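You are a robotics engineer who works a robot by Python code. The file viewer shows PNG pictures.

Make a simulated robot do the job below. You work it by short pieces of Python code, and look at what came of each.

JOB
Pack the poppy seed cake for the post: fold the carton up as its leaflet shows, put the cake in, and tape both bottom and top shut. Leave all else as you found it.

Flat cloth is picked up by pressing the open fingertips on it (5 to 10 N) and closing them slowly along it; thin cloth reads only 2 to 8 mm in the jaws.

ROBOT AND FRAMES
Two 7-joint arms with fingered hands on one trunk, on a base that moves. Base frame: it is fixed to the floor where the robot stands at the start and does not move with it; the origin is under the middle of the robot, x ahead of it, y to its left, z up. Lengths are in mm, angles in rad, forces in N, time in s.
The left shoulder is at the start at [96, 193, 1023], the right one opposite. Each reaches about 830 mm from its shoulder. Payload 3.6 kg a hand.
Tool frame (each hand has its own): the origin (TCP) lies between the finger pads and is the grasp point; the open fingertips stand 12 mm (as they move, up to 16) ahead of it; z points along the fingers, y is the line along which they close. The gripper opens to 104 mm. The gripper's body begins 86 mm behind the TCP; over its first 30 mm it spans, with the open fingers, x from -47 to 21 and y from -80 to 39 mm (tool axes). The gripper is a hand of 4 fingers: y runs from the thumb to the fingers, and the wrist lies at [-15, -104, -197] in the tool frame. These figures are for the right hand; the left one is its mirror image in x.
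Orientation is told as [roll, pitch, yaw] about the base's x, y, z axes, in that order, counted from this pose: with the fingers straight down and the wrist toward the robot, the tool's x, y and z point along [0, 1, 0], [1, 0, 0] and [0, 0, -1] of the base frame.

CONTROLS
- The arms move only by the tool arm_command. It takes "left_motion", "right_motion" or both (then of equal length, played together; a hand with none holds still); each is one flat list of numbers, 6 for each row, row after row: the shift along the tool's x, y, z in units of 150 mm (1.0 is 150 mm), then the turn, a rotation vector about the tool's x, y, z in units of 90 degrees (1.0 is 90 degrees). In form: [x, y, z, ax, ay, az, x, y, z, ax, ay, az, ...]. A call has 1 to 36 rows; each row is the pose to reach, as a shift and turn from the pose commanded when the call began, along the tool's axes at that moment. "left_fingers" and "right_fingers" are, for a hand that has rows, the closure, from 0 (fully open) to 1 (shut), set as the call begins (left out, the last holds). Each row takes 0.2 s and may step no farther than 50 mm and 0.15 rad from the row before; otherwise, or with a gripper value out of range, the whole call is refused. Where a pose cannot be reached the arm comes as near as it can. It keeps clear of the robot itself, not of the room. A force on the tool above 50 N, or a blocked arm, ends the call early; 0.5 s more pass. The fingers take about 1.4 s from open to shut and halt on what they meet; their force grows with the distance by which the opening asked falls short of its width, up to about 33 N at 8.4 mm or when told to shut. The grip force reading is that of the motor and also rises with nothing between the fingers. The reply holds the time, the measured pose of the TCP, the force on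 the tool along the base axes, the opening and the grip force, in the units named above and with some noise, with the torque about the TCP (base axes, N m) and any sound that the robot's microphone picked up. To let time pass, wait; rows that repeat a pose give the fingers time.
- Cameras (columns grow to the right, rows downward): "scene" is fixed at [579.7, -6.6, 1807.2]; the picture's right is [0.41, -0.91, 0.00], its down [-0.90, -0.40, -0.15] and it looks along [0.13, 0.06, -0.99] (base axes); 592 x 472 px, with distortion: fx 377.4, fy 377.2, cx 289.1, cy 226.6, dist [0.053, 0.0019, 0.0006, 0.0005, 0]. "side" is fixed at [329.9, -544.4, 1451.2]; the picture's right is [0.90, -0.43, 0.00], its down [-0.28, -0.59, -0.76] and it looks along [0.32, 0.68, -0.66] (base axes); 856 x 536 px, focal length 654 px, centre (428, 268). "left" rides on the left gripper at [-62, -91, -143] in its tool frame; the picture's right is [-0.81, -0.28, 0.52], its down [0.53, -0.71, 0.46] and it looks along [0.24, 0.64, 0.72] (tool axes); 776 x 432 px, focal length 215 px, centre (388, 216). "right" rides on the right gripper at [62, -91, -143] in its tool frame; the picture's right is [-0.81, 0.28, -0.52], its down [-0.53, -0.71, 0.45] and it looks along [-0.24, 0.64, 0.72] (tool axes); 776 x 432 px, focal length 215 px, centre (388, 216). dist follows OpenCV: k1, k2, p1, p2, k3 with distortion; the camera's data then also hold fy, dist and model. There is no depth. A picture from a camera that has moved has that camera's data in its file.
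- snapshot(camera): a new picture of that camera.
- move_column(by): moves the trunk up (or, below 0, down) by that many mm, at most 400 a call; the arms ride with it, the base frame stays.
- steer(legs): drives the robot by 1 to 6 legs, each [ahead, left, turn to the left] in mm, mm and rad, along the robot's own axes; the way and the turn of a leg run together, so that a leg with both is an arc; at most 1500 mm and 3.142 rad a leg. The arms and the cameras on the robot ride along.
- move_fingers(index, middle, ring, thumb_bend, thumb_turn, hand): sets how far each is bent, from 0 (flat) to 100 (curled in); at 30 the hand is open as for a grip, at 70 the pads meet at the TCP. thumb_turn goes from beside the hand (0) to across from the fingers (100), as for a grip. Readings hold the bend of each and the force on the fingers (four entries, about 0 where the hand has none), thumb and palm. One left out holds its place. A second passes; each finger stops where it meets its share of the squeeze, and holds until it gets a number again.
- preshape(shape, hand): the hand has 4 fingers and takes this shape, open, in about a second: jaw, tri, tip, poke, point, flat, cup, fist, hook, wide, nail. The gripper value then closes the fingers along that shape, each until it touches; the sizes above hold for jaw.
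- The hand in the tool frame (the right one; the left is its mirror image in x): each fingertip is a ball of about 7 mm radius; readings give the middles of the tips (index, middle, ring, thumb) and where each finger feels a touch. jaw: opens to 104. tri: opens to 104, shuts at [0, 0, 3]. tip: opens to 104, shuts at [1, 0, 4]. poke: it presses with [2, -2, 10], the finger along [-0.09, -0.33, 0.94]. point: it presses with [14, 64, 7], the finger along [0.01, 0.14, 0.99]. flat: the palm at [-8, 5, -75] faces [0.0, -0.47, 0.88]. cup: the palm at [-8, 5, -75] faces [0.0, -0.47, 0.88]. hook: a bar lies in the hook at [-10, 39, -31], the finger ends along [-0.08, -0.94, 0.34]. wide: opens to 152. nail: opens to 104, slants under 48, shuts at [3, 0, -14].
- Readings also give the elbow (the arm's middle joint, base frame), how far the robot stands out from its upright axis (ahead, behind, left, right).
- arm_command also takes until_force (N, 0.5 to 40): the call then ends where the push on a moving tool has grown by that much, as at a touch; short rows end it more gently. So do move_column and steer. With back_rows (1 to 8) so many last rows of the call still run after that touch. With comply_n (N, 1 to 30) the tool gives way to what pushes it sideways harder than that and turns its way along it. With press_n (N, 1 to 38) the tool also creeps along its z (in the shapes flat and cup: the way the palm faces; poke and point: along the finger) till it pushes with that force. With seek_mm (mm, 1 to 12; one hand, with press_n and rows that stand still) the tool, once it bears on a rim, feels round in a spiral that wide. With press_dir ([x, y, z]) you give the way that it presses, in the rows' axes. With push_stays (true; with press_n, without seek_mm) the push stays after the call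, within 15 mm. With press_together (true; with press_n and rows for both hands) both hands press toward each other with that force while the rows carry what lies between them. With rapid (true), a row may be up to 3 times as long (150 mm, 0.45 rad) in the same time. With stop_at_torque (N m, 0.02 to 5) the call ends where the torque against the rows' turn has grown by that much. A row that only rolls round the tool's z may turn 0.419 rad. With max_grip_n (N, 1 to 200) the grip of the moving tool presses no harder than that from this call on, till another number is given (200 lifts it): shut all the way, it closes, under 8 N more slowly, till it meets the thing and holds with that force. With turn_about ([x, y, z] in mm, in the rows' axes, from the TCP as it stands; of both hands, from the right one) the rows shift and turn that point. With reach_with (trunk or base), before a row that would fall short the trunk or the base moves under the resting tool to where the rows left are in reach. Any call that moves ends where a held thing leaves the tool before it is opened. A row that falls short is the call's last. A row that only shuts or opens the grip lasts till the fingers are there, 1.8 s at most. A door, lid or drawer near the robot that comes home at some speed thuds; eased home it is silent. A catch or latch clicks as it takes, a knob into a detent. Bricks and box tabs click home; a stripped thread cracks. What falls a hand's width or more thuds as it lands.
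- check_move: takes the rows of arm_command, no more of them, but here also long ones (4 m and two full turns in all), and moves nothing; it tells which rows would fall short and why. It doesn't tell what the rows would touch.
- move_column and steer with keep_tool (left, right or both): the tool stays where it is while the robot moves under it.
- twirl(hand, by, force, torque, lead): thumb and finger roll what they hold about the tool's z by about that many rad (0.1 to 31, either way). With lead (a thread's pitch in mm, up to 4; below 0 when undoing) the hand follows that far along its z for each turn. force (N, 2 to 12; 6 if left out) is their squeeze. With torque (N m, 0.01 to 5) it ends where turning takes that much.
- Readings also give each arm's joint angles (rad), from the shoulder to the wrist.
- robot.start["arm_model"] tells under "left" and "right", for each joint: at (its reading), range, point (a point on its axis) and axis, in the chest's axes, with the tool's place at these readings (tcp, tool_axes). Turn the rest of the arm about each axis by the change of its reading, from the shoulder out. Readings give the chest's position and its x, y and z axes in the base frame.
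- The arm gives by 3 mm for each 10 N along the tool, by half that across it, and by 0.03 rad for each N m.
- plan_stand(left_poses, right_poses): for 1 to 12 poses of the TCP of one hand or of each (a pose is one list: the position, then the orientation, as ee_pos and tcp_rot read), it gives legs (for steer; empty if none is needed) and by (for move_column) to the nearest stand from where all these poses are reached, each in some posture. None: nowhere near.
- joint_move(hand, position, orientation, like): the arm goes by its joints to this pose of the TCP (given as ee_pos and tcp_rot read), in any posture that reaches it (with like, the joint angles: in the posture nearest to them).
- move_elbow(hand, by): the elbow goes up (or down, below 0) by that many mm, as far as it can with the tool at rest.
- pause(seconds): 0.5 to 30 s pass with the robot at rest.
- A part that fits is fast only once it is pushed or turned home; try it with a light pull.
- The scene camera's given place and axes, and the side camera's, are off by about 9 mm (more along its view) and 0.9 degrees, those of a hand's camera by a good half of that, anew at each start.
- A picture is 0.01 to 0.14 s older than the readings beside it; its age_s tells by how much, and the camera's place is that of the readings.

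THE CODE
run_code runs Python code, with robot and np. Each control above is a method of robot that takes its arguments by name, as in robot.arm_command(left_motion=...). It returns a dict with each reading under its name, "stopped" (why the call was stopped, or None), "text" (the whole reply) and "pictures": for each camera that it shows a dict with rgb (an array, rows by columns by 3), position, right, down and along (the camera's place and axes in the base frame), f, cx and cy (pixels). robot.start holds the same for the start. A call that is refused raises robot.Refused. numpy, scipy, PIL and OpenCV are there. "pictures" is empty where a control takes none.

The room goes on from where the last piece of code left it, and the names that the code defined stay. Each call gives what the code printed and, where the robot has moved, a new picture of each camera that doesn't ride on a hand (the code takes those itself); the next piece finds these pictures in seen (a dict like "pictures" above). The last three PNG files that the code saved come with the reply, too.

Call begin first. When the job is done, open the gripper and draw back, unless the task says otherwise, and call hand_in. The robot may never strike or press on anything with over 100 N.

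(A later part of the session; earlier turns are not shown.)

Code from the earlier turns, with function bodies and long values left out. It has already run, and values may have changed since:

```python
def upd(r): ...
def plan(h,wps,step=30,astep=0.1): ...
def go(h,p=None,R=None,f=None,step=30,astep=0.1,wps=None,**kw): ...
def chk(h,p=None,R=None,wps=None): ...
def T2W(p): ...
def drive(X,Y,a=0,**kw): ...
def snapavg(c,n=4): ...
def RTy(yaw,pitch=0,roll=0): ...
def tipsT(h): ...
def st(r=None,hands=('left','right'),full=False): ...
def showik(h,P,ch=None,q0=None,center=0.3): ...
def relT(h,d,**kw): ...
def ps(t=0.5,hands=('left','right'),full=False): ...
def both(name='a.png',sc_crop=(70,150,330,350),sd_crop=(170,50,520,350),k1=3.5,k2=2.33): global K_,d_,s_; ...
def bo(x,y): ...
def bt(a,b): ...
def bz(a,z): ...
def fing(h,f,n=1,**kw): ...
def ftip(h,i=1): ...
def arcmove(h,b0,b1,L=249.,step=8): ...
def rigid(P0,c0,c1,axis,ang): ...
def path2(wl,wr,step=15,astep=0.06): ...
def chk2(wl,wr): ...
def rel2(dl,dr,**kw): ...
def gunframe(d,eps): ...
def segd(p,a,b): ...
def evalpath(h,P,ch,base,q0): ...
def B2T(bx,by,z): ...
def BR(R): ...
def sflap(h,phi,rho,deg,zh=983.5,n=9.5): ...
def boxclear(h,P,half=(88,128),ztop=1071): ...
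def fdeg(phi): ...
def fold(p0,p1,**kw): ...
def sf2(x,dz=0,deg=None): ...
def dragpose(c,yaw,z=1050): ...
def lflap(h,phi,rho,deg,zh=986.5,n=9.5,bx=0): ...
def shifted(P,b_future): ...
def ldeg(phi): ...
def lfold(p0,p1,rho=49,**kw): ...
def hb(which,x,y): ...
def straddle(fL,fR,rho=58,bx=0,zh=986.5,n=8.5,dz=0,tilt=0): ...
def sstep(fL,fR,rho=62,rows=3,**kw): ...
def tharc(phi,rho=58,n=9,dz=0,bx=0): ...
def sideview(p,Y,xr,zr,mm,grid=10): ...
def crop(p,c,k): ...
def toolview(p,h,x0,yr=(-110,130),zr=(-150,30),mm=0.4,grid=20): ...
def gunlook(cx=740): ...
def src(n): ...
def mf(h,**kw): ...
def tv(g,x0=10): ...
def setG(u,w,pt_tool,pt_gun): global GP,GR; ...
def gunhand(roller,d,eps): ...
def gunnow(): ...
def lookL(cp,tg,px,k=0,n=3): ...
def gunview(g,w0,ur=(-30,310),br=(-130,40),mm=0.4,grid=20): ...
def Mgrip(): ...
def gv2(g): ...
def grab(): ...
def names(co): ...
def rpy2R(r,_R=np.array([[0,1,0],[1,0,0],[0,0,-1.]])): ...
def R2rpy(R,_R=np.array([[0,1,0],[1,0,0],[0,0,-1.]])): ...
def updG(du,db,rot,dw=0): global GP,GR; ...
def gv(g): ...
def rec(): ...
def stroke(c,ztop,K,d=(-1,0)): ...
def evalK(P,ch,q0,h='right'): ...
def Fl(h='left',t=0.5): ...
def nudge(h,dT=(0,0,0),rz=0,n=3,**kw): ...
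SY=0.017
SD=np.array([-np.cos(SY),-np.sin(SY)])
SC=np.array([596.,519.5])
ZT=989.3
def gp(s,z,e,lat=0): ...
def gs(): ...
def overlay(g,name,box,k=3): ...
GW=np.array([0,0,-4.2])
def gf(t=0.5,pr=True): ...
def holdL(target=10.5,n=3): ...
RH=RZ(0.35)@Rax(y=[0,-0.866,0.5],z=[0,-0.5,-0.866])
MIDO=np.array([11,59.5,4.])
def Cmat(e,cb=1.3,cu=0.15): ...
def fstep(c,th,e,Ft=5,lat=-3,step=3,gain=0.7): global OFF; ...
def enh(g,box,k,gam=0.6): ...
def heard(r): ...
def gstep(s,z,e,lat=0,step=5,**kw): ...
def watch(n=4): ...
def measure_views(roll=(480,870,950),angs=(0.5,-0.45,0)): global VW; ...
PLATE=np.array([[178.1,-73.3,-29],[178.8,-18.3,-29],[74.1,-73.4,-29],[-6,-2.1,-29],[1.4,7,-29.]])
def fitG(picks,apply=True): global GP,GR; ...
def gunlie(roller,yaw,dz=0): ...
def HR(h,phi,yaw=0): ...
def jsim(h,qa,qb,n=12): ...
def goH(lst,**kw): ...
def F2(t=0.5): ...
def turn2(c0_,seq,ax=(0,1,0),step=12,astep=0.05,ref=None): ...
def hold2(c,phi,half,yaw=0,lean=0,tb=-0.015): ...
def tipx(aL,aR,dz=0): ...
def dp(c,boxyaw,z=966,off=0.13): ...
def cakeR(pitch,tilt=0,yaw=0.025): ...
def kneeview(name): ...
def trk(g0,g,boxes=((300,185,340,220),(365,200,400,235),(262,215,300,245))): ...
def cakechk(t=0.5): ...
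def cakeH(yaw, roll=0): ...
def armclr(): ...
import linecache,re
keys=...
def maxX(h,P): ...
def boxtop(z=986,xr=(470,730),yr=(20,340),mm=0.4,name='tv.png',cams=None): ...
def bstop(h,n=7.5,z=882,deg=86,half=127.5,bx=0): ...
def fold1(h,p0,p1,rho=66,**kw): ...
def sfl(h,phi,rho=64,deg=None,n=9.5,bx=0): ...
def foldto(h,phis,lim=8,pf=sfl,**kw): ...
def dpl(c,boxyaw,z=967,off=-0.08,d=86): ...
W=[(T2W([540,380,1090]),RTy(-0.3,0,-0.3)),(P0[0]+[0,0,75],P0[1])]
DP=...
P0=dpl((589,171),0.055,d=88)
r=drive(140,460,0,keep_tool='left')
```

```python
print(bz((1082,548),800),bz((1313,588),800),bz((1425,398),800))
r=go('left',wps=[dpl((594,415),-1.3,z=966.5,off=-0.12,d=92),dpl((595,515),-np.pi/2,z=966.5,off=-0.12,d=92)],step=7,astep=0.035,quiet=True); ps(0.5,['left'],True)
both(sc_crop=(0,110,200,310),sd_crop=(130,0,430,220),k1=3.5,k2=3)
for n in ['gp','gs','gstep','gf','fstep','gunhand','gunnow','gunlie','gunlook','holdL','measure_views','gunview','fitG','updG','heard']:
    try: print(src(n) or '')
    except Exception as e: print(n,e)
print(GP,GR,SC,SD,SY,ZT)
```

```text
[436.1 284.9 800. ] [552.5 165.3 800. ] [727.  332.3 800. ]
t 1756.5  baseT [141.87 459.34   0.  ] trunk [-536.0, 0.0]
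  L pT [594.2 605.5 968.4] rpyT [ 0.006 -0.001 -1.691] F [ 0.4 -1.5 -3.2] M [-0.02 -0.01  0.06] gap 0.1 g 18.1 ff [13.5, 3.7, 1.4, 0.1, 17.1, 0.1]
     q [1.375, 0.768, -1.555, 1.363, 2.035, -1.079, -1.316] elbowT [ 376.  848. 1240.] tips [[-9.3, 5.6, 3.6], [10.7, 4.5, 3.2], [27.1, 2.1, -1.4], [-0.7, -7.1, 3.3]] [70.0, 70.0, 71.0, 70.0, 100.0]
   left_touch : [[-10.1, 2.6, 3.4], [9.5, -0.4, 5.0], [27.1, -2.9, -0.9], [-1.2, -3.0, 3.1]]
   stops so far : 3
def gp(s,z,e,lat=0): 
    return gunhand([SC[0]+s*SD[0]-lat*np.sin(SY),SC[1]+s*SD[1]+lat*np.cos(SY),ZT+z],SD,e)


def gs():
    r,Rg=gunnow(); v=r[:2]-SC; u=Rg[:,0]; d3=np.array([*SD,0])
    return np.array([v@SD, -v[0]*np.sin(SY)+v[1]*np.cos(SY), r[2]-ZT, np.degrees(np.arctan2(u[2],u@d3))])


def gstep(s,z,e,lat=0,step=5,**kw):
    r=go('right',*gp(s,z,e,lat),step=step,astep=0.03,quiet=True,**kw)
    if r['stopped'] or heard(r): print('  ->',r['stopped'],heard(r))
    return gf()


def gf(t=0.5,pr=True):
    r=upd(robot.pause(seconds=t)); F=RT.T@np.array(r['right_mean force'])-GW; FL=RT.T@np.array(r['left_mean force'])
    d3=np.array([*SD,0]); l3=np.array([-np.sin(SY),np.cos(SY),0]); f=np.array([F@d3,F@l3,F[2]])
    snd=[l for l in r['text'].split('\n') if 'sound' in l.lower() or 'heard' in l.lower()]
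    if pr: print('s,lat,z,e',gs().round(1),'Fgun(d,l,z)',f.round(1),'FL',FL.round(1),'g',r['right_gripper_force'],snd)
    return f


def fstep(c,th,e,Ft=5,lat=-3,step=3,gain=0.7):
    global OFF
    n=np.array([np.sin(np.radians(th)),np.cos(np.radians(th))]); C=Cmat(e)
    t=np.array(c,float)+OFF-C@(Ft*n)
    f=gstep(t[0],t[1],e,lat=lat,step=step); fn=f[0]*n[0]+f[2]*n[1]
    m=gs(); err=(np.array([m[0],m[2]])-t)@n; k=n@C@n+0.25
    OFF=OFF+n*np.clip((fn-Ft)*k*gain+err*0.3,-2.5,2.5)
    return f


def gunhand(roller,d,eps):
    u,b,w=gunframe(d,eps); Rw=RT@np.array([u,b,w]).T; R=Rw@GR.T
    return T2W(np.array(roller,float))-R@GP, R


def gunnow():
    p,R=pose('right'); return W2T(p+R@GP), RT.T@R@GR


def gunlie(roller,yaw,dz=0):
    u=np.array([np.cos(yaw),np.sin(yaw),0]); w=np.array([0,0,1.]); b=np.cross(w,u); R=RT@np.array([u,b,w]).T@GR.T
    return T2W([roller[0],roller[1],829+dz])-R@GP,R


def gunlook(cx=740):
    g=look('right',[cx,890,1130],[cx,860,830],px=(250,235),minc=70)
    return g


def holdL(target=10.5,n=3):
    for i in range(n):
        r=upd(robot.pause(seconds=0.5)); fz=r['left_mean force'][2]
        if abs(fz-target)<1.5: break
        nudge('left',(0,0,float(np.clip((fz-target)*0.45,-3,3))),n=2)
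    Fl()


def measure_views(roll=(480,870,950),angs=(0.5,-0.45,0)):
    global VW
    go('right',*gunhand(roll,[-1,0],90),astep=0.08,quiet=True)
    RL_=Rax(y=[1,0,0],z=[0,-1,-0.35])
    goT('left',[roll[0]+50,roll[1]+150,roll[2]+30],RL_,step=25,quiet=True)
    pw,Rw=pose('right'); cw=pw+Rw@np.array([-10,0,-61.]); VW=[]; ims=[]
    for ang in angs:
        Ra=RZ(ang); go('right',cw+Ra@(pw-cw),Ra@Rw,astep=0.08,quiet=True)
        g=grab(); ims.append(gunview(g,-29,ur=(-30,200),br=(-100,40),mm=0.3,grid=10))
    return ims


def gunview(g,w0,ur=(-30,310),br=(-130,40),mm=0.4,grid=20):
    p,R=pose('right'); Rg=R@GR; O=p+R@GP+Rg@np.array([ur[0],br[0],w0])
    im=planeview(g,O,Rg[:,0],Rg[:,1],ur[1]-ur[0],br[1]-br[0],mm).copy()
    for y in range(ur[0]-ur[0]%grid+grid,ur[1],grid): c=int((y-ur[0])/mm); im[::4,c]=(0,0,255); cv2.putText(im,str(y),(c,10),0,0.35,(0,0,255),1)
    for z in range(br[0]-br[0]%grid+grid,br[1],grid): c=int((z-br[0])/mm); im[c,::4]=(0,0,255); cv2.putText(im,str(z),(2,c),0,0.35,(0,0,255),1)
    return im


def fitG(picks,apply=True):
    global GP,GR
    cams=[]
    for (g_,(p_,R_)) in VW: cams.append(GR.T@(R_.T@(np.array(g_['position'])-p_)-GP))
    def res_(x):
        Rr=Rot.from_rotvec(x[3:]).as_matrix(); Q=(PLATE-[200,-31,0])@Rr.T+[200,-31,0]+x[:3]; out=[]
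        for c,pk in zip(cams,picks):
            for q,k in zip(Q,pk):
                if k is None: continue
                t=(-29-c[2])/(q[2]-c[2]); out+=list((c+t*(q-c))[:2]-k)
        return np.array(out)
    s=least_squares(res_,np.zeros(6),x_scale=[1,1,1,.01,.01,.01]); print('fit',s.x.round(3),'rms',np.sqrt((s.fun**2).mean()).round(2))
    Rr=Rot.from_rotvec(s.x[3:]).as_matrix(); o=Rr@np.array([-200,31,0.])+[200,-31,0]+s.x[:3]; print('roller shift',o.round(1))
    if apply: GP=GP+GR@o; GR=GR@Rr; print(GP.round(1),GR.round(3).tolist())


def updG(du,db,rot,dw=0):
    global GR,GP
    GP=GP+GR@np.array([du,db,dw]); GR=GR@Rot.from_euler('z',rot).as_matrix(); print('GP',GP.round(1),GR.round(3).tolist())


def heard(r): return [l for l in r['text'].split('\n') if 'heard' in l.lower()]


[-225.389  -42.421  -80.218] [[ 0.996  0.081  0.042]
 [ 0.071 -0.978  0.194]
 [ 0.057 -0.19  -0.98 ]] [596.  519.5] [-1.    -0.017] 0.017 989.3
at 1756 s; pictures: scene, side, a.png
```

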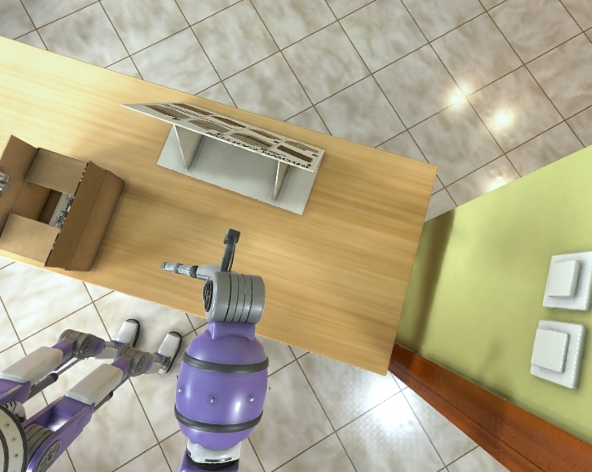

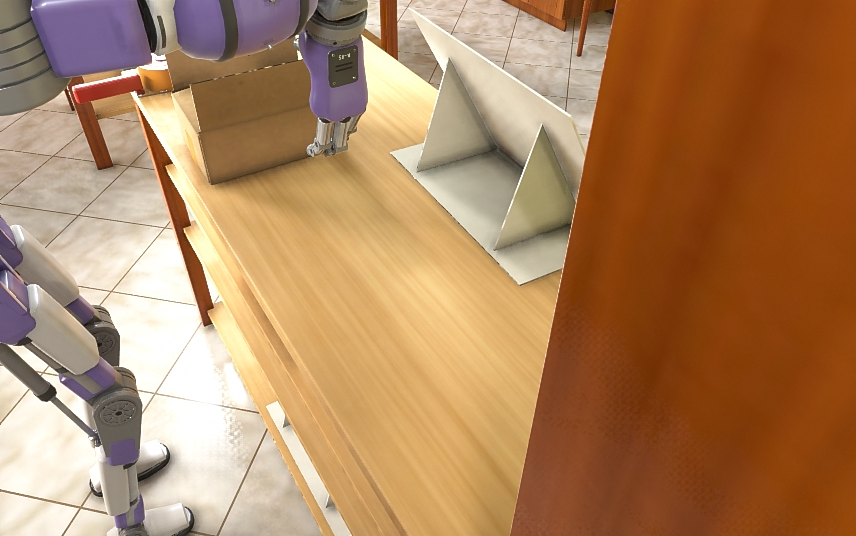

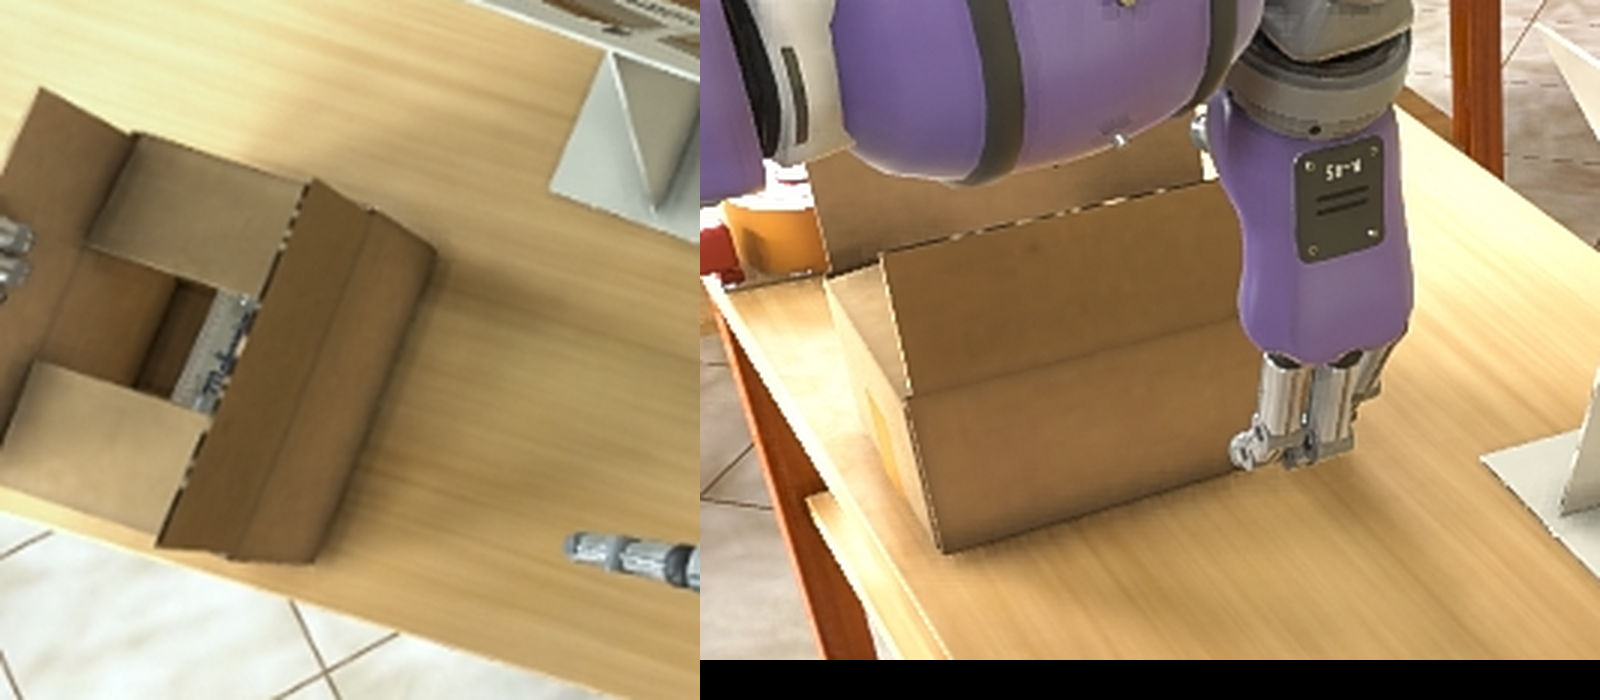

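```python
r=relT('left',[0,-2,-2.5],step=1.2,quiet=True); Fl()
both(sc_crop=(0,110,200,310),sd_crop=(130,0,430,220),k1=3.5,k2=3)
print('near R',bz((945,555),800),bz((315,565),800),'far R',bz((437,255),800))
print('top near',bt((157,547),(883,254)),'hinge',bt((228,559),(908,402)))
boxtop(902,(440,760),(400,640),0.35)
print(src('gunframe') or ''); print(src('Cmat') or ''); print(PLATE, GW, RH, MIDO)
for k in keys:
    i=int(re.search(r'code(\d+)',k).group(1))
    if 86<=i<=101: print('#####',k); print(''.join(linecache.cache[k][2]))
```

```text
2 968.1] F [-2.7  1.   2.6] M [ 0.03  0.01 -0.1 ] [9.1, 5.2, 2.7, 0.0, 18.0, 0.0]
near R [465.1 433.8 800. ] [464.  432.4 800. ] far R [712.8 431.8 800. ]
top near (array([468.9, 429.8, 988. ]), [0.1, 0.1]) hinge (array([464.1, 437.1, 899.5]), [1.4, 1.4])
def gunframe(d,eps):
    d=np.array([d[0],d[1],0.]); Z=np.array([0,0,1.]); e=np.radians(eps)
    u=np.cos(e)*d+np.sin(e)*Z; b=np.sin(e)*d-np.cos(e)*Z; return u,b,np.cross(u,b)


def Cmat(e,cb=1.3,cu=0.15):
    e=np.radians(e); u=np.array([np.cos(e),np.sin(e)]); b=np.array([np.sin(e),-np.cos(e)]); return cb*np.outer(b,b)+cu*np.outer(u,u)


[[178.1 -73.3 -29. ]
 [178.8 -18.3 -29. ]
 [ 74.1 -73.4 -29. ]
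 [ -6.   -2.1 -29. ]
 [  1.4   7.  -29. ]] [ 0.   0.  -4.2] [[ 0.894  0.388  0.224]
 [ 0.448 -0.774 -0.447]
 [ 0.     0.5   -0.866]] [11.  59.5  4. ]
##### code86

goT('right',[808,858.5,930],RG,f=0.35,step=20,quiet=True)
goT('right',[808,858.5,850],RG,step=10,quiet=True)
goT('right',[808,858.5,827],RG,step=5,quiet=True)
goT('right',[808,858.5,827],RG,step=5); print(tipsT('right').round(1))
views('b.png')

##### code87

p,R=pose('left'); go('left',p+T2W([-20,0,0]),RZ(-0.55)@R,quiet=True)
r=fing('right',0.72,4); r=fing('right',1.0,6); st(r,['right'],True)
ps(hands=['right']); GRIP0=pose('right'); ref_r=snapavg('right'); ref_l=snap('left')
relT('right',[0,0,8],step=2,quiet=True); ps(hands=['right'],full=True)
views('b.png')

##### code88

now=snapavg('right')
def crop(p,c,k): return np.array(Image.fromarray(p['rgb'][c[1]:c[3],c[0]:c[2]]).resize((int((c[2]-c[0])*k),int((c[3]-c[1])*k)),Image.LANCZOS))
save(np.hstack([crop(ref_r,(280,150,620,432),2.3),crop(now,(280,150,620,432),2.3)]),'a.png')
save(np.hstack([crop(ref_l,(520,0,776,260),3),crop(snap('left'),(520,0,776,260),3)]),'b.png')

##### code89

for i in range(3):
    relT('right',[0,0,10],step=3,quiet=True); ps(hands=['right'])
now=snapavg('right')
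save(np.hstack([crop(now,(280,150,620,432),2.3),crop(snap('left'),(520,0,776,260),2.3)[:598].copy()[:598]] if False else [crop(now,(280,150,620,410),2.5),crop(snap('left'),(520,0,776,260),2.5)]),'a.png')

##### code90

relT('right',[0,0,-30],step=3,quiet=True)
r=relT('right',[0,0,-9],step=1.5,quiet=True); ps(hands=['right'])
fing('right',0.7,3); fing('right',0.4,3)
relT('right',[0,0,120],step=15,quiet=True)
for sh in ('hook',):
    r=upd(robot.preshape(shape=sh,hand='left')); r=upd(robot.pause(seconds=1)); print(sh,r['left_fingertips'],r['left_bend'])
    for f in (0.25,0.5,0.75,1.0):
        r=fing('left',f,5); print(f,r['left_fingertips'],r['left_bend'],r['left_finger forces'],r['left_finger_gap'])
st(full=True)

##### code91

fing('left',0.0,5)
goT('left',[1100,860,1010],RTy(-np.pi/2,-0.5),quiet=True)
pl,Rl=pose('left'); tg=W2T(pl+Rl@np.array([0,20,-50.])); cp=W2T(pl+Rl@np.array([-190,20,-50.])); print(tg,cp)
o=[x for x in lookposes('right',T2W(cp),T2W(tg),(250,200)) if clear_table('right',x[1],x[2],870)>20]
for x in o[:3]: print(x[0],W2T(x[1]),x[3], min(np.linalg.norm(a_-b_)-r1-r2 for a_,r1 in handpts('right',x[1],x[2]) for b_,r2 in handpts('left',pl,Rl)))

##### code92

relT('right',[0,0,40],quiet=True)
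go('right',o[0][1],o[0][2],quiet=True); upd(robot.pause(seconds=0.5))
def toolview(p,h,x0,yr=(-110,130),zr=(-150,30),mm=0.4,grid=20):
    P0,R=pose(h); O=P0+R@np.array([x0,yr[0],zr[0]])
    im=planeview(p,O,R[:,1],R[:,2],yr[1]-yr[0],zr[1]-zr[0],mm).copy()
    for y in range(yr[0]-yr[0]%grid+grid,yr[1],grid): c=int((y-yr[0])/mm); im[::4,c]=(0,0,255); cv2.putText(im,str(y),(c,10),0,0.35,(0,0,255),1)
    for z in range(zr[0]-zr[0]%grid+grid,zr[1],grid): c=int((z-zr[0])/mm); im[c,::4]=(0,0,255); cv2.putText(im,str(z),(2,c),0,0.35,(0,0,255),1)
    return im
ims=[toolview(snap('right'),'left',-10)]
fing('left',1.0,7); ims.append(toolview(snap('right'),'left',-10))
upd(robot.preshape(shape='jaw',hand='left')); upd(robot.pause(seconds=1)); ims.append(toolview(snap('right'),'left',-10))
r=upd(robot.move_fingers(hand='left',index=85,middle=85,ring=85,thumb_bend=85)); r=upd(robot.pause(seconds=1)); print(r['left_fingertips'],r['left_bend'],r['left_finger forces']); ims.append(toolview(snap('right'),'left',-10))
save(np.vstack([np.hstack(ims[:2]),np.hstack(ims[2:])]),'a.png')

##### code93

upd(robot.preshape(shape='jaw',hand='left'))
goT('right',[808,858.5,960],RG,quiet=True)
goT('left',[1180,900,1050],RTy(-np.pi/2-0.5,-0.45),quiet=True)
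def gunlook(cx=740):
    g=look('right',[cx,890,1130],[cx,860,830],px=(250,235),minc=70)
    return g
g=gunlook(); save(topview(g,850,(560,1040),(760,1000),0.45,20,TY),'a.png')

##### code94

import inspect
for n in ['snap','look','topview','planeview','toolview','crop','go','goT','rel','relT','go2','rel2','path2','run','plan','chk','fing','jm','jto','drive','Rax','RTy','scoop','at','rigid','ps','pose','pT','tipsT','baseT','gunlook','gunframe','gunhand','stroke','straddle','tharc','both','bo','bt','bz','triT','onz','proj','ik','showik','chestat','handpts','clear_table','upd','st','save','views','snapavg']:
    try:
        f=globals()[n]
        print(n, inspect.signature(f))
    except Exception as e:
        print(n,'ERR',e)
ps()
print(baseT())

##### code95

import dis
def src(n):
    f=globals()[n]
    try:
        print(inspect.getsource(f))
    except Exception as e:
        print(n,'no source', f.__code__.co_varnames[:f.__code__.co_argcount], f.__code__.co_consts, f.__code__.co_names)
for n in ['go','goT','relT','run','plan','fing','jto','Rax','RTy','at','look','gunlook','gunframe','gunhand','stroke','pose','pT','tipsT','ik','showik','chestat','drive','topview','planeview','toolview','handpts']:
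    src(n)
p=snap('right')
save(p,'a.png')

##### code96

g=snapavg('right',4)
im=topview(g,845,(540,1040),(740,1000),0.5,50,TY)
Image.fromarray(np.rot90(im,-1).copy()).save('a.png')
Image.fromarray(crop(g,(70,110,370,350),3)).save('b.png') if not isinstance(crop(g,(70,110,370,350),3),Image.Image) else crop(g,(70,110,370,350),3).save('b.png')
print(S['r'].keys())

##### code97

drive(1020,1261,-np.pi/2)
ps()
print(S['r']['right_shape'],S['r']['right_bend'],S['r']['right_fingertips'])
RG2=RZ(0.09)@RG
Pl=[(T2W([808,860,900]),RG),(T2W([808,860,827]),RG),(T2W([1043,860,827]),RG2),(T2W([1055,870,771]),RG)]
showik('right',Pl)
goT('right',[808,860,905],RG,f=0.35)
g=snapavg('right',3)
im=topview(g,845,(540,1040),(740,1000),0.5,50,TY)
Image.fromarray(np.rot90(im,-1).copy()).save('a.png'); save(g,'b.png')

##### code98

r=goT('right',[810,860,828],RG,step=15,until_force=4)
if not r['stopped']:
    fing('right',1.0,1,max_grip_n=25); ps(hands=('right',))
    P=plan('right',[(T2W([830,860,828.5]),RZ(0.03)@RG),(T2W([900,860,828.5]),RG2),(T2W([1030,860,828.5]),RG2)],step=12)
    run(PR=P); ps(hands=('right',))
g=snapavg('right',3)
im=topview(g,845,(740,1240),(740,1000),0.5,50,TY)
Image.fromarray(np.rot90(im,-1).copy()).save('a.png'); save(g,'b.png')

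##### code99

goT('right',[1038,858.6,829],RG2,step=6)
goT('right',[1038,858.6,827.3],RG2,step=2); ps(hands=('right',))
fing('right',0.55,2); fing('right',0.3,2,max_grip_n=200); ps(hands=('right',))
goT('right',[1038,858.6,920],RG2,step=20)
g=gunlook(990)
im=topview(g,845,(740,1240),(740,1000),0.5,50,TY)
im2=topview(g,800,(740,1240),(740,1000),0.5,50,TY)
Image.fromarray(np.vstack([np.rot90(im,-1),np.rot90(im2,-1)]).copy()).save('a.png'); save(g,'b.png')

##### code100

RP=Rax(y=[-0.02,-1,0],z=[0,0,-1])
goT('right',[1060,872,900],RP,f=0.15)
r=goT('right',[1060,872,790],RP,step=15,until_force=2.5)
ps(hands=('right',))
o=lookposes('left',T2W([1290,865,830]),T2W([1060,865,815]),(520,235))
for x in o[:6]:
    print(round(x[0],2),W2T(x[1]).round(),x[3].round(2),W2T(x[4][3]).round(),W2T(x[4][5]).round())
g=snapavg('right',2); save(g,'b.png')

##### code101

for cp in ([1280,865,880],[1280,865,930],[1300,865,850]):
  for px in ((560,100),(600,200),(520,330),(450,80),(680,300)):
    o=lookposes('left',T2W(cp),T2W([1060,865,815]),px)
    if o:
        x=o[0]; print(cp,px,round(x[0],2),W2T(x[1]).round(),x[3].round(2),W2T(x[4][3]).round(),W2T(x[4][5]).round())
at 1758 s; pictures: scene, side, a.png, tv.png
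```

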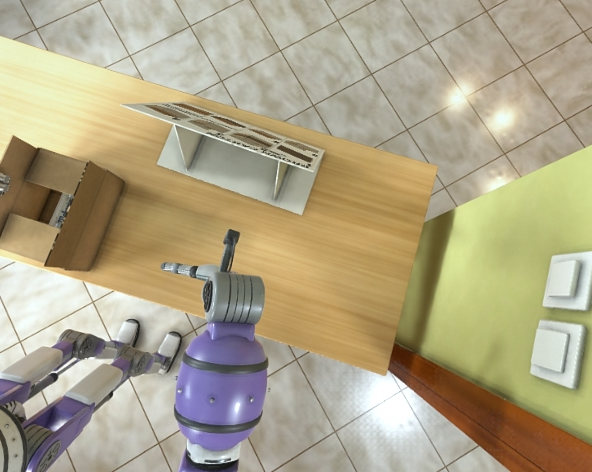

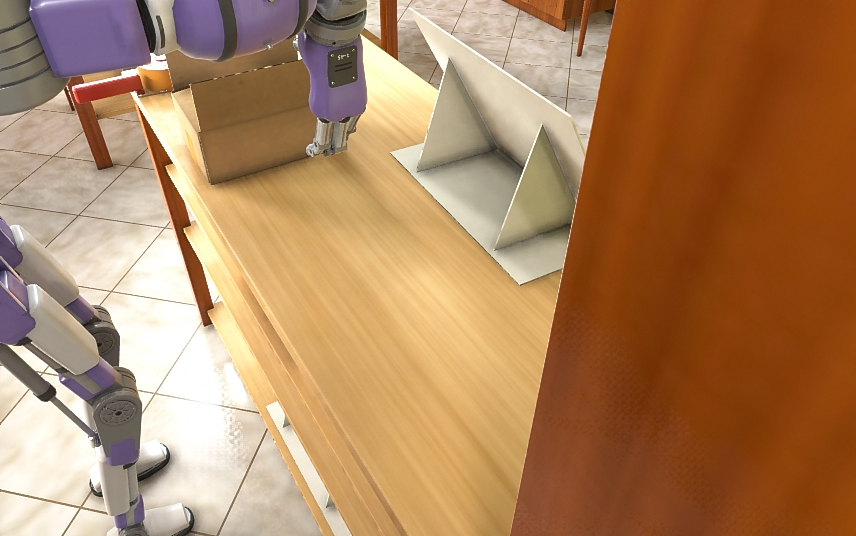

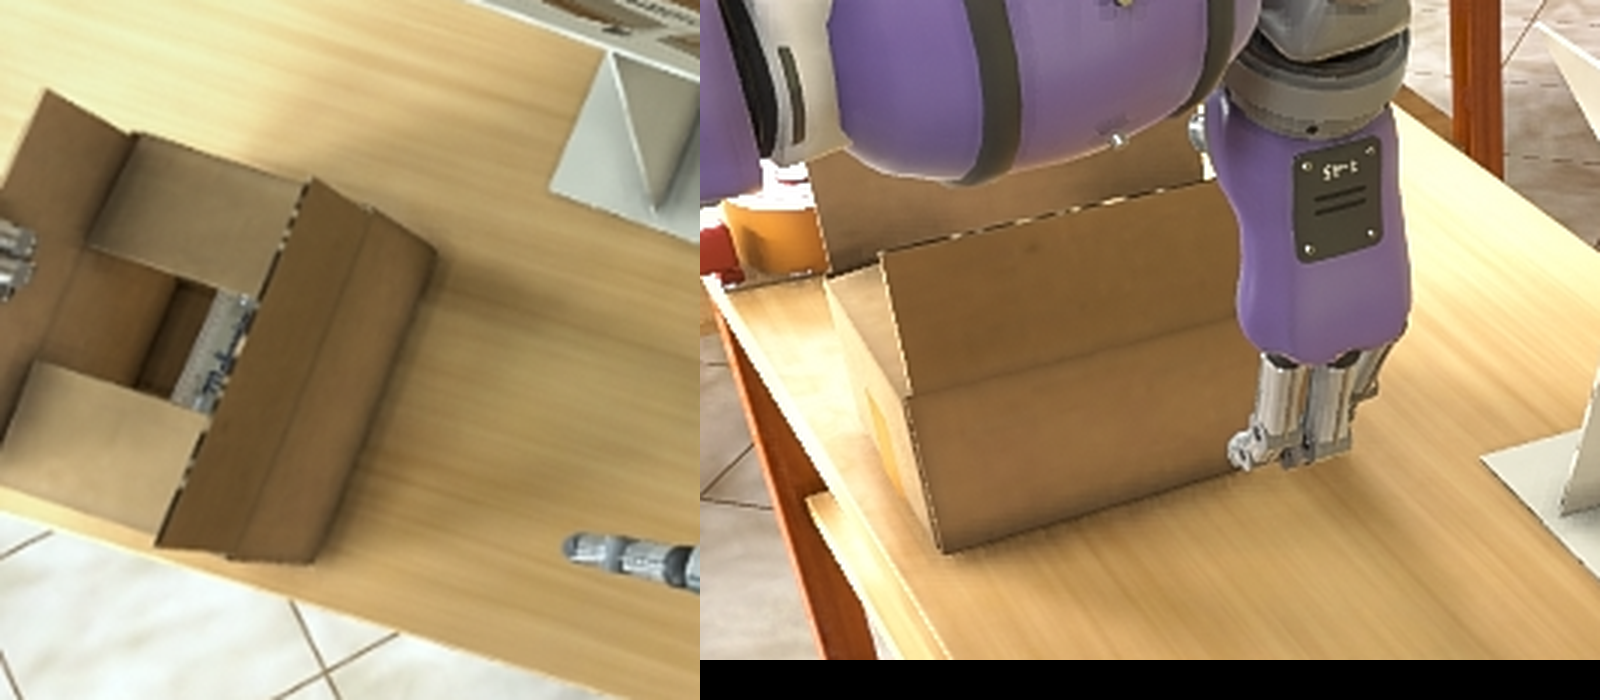

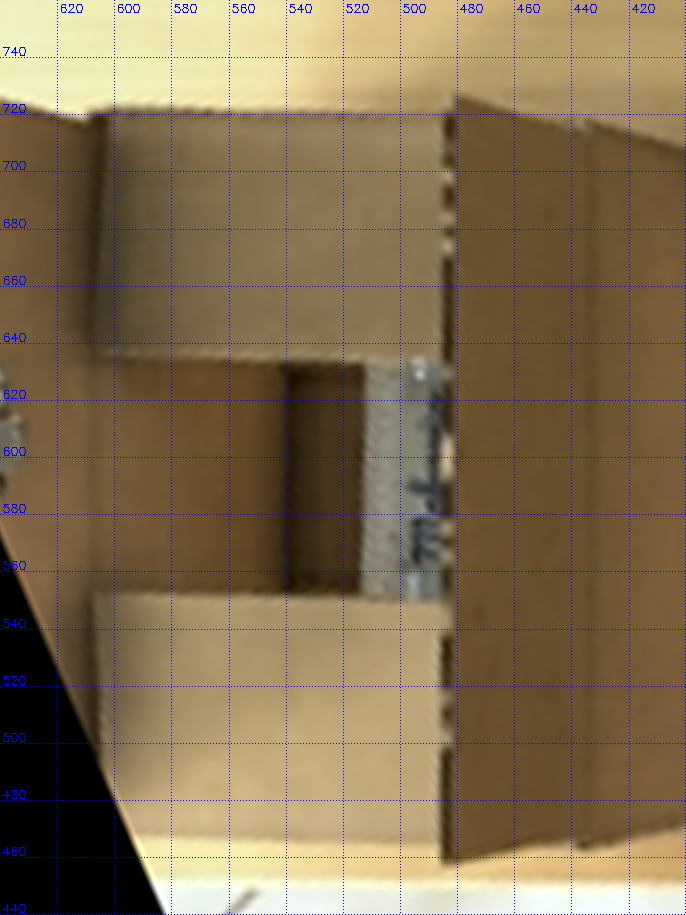

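```python
def showr(a,b,maxl=400):
    for k in keys:
        i=int(re.search(r'code(\d+)',k).group(1))
        if a<=i<=b:
            L=linecache.cache[k][2]; out=[]; ind=False
            for l in L:
                if l.startswith('def '): ind=True; out.append(l[:60].rstrip()+' ...\n'); continue
                if ind and l.startswith(' '): continue
                ind=False
                if re.match(r'(Image\.|save\(|print\()',l) or not l.strip(): continue
                out.append(l[:maxl])
            print('#####',i); print(''.join(out).rstrip())
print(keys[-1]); showr(102,106); showr(119,141)
```

```text
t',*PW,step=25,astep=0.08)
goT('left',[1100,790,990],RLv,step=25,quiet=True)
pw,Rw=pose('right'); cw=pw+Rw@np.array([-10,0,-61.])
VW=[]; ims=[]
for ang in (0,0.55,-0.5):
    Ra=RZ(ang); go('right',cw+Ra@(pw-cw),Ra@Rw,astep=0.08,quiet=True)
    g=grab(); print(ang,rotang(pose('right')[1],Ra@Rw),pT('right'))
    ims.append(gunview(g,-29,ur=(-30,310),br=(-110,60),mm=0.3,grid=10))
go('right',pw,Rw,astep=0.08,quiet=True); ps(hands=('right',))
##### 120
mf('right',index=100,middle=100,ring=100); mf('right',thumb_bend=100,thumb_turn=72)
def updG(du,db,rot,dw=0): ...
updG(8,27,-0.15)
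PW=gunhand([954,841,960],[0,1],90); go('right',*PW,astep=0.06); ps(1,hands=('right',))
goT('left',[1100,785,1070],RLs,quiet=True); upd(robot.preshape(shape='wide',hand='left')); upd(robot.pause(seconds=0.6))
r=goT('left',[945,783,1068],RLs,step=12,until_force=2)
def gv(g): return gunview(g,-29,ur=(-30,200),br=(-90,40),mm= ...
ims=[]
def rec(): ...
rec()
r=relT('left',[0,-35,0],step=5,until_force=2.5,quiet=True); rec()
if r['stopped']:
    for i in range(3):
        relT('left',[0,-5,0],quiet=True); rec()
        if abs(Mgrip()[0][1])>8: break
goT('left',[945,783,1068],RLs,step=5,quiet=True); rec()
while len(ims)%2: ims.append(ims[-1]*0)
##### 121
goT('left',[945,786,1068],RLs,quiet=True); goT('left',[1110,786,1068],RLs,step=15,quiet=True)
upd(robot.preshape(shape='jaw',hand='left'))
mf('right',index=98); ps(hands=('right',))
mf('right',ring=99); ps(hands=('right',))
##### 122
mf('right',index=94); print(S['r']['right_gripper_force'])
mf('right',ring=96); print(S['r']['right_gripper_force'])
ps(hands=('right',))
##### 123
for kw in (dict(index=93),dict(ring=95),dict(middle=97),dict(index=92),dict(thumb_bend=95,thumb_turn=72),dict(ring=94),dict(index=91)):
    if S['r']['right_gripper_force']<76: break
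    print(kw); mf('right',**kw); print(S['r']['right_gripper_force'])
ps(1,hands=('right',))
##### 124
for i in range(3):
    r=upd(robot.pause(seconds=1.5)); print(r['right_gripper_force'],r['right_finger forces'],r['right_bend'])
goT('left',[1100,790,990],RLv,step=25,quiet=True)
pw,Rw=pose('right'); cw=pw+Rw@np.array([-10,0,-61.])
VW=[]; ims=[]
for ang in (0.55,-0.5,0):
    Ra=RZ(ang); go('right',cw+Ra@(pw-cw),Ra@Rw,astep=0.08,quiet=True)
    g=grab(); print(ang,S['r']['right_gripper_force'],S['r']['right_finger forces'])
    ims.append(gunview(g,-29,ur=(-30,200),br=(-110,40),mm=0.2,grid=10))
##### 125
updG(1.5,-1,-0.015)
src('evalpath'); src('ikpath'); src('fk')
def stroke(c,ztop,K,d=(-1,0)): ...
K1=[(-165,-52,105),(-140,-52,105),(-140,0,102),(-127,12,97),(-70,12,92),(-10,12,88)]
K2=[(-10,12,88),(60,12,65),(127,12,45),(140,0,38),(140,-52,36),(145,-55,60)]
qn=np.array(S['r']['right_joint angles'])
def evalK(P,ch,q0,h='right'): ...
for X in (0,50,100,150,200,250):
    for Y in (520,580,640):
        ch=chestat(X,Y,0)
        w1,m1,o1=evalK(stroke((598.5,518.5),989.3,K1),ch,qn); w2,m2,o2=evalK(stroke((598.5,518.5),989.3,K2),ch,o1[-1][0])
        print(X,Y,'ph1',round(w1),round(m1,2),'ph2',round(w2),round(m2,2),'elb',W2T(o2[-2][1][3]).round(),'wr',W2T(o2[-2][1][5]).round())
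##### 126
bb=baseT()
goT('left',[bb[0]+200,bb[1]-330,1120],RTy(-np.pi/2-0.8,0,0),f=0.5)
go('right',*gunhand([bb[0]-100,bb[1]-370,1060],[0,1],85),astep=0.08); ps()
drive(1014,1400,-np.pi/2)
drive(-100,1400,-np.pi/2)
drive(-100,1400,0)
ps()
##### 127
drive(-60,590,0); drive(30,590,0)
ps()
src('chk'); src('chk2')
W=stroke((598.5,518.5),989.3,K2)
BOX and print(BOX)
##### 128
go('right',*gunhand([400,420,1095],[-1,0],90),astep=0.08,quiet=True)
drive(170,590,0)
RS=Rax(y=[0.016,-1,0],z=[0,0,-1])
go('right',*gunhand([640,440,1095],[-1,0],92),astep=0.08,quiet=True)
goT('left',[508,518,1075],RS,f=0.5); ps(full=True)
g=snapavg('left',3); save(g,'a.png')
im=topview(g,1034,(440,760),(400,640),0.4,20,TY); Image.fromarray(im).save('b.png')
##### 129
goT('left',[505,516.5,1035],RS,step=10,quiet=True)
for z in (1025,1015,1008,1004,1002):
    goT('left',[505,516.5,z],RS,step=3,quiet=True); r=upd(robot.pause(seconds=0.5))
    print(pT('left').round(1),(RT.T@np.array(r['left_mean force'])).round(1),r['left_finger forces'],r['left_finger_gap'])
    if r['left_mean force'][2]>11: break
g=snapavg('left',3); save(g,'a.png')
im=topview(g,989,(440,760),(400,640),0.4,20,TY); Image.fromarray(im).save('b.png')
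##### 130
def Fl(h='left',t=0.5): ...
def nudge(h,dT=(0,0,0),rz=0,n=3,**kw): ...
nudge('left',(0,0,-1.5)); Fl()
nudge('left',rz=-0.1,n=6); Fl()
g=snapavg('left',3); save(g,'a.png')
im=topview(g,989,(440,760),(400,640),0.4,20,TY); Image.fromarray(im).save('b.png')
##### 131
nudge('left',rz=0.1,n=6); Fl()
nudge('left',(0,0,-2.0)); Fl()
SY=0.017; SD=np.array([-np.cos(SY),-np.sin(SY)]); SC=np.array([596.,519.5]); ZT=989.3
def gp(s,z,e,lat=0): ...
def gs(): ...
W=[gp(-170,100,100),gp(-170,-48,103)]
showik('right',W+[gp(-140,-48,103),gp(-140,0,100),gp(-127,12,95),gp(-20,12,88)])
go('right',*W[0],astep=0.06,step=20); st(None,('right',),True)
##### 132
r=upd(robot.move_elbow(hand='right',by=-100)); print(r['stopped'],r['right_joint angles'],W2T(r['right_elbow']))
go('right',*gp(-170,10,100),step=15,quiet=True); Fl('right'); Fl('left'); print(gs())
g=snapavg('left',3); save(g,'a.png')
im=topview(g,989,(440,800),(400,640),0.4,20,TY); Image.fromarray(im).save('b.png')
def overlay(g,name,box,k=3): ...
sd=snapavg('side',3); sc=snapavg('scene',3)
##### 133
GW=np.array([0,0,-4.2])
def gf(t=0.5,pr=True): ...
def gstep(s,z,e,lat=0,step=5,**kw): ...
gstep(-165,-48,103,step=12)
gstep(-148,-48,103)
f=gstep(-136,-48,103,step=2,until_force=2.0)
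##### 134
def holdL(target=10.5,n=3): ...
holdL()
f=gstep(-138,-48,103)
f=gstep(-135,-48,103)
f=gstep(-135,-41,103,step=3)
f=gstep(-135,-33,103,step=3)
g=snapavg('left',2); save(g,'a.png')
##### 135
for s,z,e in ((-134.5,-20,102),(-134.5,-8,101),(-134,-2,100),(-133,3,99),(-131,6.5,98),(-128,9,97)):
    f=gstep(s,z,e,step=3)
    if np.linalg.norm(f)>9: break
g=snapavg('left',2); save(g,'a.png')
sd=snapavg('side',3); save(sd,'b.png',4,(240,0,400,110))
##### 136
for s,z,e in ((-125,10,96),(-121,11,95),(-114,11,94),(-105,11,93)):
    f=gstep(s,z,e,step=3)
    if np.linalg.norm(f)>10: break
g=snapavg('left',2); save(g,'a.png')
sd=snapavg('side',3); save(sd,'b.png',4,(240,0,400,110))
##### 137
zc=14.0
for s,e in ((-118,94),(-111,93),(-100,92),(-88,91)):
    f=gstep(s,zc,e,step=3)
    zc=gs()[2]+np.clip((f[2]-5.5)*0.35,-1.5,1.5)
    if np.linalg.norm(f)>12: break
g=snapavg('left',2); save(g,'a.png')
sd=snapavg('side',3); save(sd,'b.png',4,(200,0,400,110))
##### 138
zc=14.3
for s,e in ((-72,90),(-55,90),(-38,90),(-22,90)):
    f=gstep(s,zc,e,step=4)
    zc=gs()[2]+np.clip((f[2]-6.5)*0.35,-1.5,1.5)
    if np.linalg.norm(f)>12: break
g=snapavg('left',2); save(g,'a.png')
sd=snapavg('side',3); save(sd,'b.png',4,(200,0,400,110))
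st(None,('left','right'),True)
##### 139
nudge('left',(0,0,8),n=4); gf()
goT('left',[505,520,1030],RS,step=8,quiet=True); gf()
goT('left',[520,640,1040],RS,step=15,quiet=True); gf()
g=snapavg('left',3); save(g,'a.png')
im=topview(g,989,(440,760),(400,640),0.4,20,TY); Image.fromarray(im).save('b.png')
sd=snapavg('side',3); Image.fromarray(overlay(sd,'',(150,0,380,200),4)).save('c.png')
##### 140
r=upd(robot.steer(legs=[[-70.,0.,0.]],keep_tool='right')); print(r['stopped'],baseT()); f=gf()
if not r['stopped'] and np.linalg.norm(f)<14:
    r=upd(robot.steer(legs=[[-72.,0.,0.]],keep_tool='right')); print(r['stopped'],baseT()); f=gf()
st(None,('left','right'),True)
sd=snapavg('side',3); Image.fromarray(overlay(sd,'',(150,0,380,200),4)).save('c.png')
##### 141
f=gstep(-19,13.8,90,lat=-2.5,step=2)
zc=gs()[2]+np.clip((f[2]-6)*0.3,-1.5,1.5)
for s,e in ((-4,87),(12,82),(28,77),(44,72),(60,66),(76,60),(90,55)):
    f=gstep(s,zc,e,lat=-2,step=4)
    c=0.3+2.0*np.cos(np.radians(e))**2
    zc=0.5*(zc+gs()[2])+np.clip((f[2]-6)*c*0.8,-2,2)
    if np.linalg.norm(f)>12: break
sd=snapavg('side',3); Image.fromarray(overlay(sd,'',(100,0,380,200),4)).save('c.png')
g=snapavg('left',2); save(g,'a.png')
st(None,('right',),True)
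at 1758 s; pictures: none, as the robot has not moved
```

```python
showr(142,162)
```

```text
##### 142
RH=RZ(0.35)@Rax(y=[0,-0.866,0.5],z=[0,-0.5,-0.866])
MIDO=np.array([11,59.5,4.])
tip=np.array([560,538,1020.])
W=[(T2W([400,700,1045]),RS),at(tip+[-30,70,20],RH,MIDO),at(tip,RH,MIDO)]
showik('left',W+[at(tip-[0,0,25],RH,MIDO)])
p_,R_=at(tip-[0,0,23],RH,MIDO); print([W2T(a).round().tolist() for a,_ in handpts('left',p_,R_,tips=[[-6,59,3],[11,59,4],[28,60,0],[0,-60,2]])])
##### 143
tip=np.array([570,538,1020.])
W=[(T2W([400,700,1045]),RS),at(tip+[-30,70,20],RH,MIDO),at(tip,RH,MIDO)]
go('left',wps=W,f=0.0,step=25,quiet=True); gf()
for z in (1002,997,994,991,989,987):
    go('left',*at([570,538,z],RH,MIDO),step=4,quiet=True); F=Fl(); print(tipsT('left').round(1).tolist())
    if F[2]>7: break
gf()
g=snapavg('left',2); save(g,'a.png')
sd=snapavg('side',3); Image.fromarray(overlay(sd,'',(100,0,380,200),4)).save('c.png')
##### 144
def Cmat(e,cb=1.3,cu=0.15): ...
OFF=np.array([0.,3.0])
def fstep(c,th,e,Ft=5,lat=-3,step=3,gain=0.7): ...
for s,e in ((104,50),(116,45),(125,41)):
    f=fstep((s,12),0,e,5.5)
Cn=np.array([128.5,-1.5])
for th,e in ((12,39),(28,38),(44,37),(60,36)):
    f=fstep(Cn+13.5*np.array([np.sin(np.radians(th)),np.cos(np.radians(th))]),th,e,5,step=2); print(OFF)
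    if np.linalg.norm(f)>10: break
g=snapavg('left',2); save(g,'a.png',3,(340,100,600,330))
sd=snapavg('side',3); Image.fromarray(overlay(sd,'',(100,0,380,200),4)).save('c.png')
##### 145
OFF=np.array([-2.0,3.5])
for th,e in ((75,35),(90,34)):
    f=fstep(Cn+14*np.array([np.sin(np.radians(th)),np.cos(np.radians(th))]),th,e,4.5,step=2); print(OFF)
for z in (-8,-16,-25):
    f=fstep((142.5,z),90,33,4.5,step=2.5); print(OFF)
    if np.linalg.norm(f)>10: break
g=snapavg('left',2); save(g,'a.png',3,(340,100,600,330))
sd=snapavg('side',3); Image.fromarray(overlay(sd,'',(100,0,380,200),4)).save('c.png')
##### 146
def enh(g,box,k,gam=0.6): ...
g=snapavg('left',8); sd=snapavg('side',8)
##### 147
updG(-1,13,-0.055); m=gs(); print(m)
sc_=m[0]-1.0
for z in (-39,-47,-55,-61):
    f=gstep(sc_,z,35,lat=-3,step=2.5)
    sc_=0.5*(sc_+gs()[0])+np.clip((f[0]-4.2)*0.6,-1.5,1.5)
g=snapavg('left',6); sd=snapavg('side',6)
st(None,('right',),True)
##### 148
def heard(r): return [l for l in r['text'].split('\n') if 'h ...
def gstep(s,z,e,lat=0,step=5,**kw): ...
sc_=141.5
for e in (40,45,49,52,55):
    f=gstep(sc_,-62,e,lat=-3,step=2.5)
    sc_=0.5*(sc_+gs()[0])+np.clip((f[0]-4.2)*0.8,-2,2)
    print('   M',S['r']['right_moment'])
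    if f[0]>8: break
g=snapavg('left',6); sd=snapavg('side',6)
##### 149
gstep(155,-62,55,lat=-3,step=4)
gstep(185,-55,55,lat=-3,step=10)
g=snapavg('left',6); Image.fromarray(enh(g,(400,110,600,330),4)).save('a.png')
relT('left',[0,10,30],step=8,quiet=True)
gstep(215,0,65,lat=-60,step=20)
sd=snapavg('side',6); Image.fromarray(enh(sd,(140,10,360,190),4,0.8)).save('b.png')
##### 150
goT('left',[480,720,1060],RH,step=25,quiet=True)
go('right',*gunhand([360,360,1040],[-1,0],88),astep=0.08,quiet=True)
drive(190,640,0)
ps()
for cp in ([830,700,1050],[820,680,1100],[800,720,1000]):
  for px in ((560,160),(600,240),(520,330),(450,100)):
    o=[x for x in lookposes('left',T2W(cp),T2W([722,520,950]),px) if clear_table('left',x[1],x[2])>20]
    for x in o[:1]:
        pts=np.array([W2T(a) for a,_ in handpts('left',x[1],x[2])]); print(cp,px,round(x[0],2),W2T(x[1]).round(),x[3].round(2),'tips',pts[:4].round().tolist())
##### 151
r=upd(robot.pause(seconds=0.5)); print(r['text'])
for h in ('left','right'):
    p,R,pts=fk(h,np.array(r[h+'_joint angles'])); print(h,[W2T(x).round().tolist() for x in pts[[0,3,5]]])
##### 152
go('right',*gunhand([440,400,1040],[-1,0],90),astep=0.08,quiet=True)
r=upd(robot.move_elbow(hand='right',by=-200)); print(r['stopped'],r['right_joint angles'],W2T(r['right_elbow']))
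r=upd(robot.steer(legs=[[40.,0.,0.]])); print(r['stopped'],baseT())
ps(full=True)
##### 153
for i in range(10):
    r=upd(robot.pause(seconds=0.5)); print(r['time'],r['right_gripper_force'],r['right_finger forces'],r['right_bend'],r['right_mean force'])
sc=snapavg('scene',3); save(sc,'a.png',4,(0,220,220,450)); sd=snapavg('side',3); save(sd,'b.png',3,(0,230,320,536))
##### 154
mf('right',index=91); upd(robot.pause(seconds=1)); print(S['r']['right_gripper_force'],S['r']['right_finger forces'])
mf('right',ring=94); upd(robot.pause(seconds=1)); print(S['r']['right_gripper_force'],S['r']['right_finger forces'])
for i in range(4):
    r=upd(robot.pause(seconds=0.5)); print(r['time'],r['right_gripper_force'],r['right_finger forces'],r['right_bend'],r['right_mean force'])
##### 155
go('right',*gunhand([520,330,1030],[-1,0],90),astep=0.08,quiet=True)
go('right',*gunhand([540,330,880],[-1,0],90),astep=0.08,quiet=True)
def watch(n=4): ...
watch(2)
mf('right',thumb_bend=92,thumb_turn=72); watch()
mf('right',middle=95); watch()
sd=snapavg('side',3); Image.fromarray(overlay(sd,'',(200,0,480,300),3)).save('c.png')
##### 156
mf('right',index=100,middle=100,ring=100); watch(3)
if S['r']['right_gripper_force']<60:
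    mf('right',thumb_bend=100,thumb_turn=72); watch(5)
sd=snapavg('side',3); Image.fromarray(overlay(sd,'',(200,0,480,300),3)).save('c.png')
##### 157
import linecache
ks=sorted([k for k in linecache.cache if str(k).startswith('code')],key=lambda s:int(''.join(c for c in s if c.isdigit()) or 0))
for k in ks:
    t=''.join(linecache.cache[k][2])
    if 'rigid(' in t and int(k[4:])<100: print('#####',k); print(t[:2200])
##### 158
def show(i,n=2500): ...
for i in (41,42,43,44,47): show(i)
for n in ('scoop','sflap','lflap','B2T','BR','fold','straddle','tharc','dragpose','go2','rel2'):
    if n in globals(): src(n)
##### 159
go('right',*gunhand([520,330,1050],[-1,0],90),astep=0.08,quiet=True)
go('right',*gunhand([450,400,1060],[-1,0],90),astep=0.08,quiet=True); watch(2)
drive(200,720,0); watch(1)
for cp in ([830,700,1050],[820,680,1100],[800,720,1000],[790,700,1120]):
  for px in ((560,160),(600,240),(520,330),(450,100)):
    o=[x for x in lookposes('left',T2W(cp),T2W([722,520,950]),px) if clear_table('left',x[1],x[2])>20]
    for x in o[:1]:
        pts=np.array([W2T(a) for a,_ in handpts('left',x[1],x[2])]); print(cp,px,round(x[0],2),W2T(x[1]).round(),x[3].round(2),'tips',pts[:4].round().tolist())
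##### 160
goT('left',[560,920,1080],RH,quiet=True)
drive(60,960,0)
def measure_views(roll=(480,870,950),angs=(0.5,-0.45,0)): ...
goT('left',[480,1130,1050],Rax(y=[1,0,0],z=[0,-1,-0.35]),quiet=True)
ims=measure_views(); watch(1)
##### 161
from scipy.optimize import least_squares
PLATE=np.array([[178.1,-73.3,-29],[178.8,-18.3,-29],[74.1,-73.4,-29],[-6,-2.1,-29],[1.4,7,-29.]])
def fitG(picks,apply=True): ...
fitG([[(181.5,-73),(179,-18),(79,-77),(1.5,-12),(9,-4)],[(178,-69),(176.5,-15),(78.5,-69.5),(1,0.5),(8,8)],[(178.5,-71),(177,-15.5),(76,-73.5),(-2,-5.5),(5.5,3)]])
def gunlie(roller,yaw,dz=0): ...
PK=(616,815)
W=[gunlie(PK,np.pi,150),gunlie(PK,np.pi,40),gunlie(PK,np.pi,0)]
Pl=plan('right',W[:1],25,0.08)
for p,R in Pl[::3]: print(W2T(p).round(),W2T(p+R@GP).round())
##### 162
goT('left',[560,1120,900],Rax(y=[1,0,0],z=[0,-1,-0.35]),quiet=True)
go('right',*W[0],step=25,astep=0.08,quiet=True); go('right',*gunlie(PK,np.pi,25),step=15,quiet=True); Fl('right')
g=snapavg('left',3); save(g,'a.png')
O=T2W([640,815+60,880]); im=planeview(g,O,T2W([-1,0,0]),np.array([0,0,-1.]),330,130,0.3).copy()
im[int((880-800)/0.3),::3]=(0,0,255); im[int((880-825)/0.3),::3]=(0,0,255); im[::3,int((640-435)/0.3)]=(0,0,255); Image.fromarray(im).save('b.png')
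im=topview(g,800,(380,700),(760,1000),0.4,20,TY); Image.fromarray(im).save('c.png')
at 1758 s; pictures: none, as the robot has not moved
```

```python
r=relT('left',[2,-1,1],step=1,quiet=True); r=fing('left',0.6,4,max_grip_n=200)
r=relT('left',[0,0,75],step=12,quiet=True)
r=relT('left',[-30,70,30],step=20,quiet=True)
drive(150,520,0)
for h in ('left','right'): upd(robot.move_fingers(hand=h,index=30,middle=30,ring=30,thumb_turn=97,thumb_bend=72))
BOX=dict(c=np.array([591.5,520.5]),yaw=-0.008); ZL=902.0
def lfl(h,phi,rho=58,deg=None,n=9.5,bx=0):
    return lflap(h,phi,rho,deg or np.interp(phi,[0,45,90],[80,72,62]),zh=ZL,n=n,bx=bx)
def lstop(h,n=7.5,z=884): return bstop(h,n,z,deg=93,half=87.5)
WL=[(T2W([560,740,1075]),RTy(-0.96,-0.5,-0.15)),(T2W([580,720,1060]),RTy(-0.2,-0.3,-0.7)),lfl('left',0,n=55)]
WR=[lstop('right',90,960),lstop('right',35)]
for h,W in (('left',WL),('right',WR)):
    P=plan(h,W); print(chk(h,wps=W)[:60],boxclear(h,P,half=(128,92),ztop=988),maxX(h,P)); showik(h,W)
s_=snapavg('scene',4); boxtop(986,(440,760),(400,640),0.35)
```

```text
drive None [152.541 515.595   0.005]
left hand would fall short: row 20 (row 20: joint 7 at its e 40.69696155060225 690.3739068272286
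l err 0.0 0.0 q [ 0.35  1.15 -0.29  1.82  2.11 -0.86 -0.94] elb [ 211.  990. 1188.] wr [ 491.  916. 1194.]
l err 0.0 0.0 q [ 0.22  1.09 -0.26  1.93  1.71 -0.58  0.03] elb [ 197.  982. 1166.] wr [ 469.  884. 1164.]
l err 0.0 0.0 q [ 0.86  0.85 -0.81  1.49  1.76 -1.31  1.91] elb [ 318.  929. 1163.] wr [ 590.  831. 1156.]
every row is in reach
right fingertips at the last pose, as  22.111015377346888 686.5835984259016
r err 0.0 0.0 q [ 0.73  0.84 -0.65  1.3   1.96 -1.37  1.63] elb [ 299.  103. 1146.] wr [ 585.  134. 1113.]
r err 0.0 0.0 q [ 0.65  0.64 -0.61  1.18  1.79 -1.31  1.56] elb [ 305.  152. 1100.] wr [ 585.  189. 1037.]
at 1770 s; pictures: scene, side, tv.png
```

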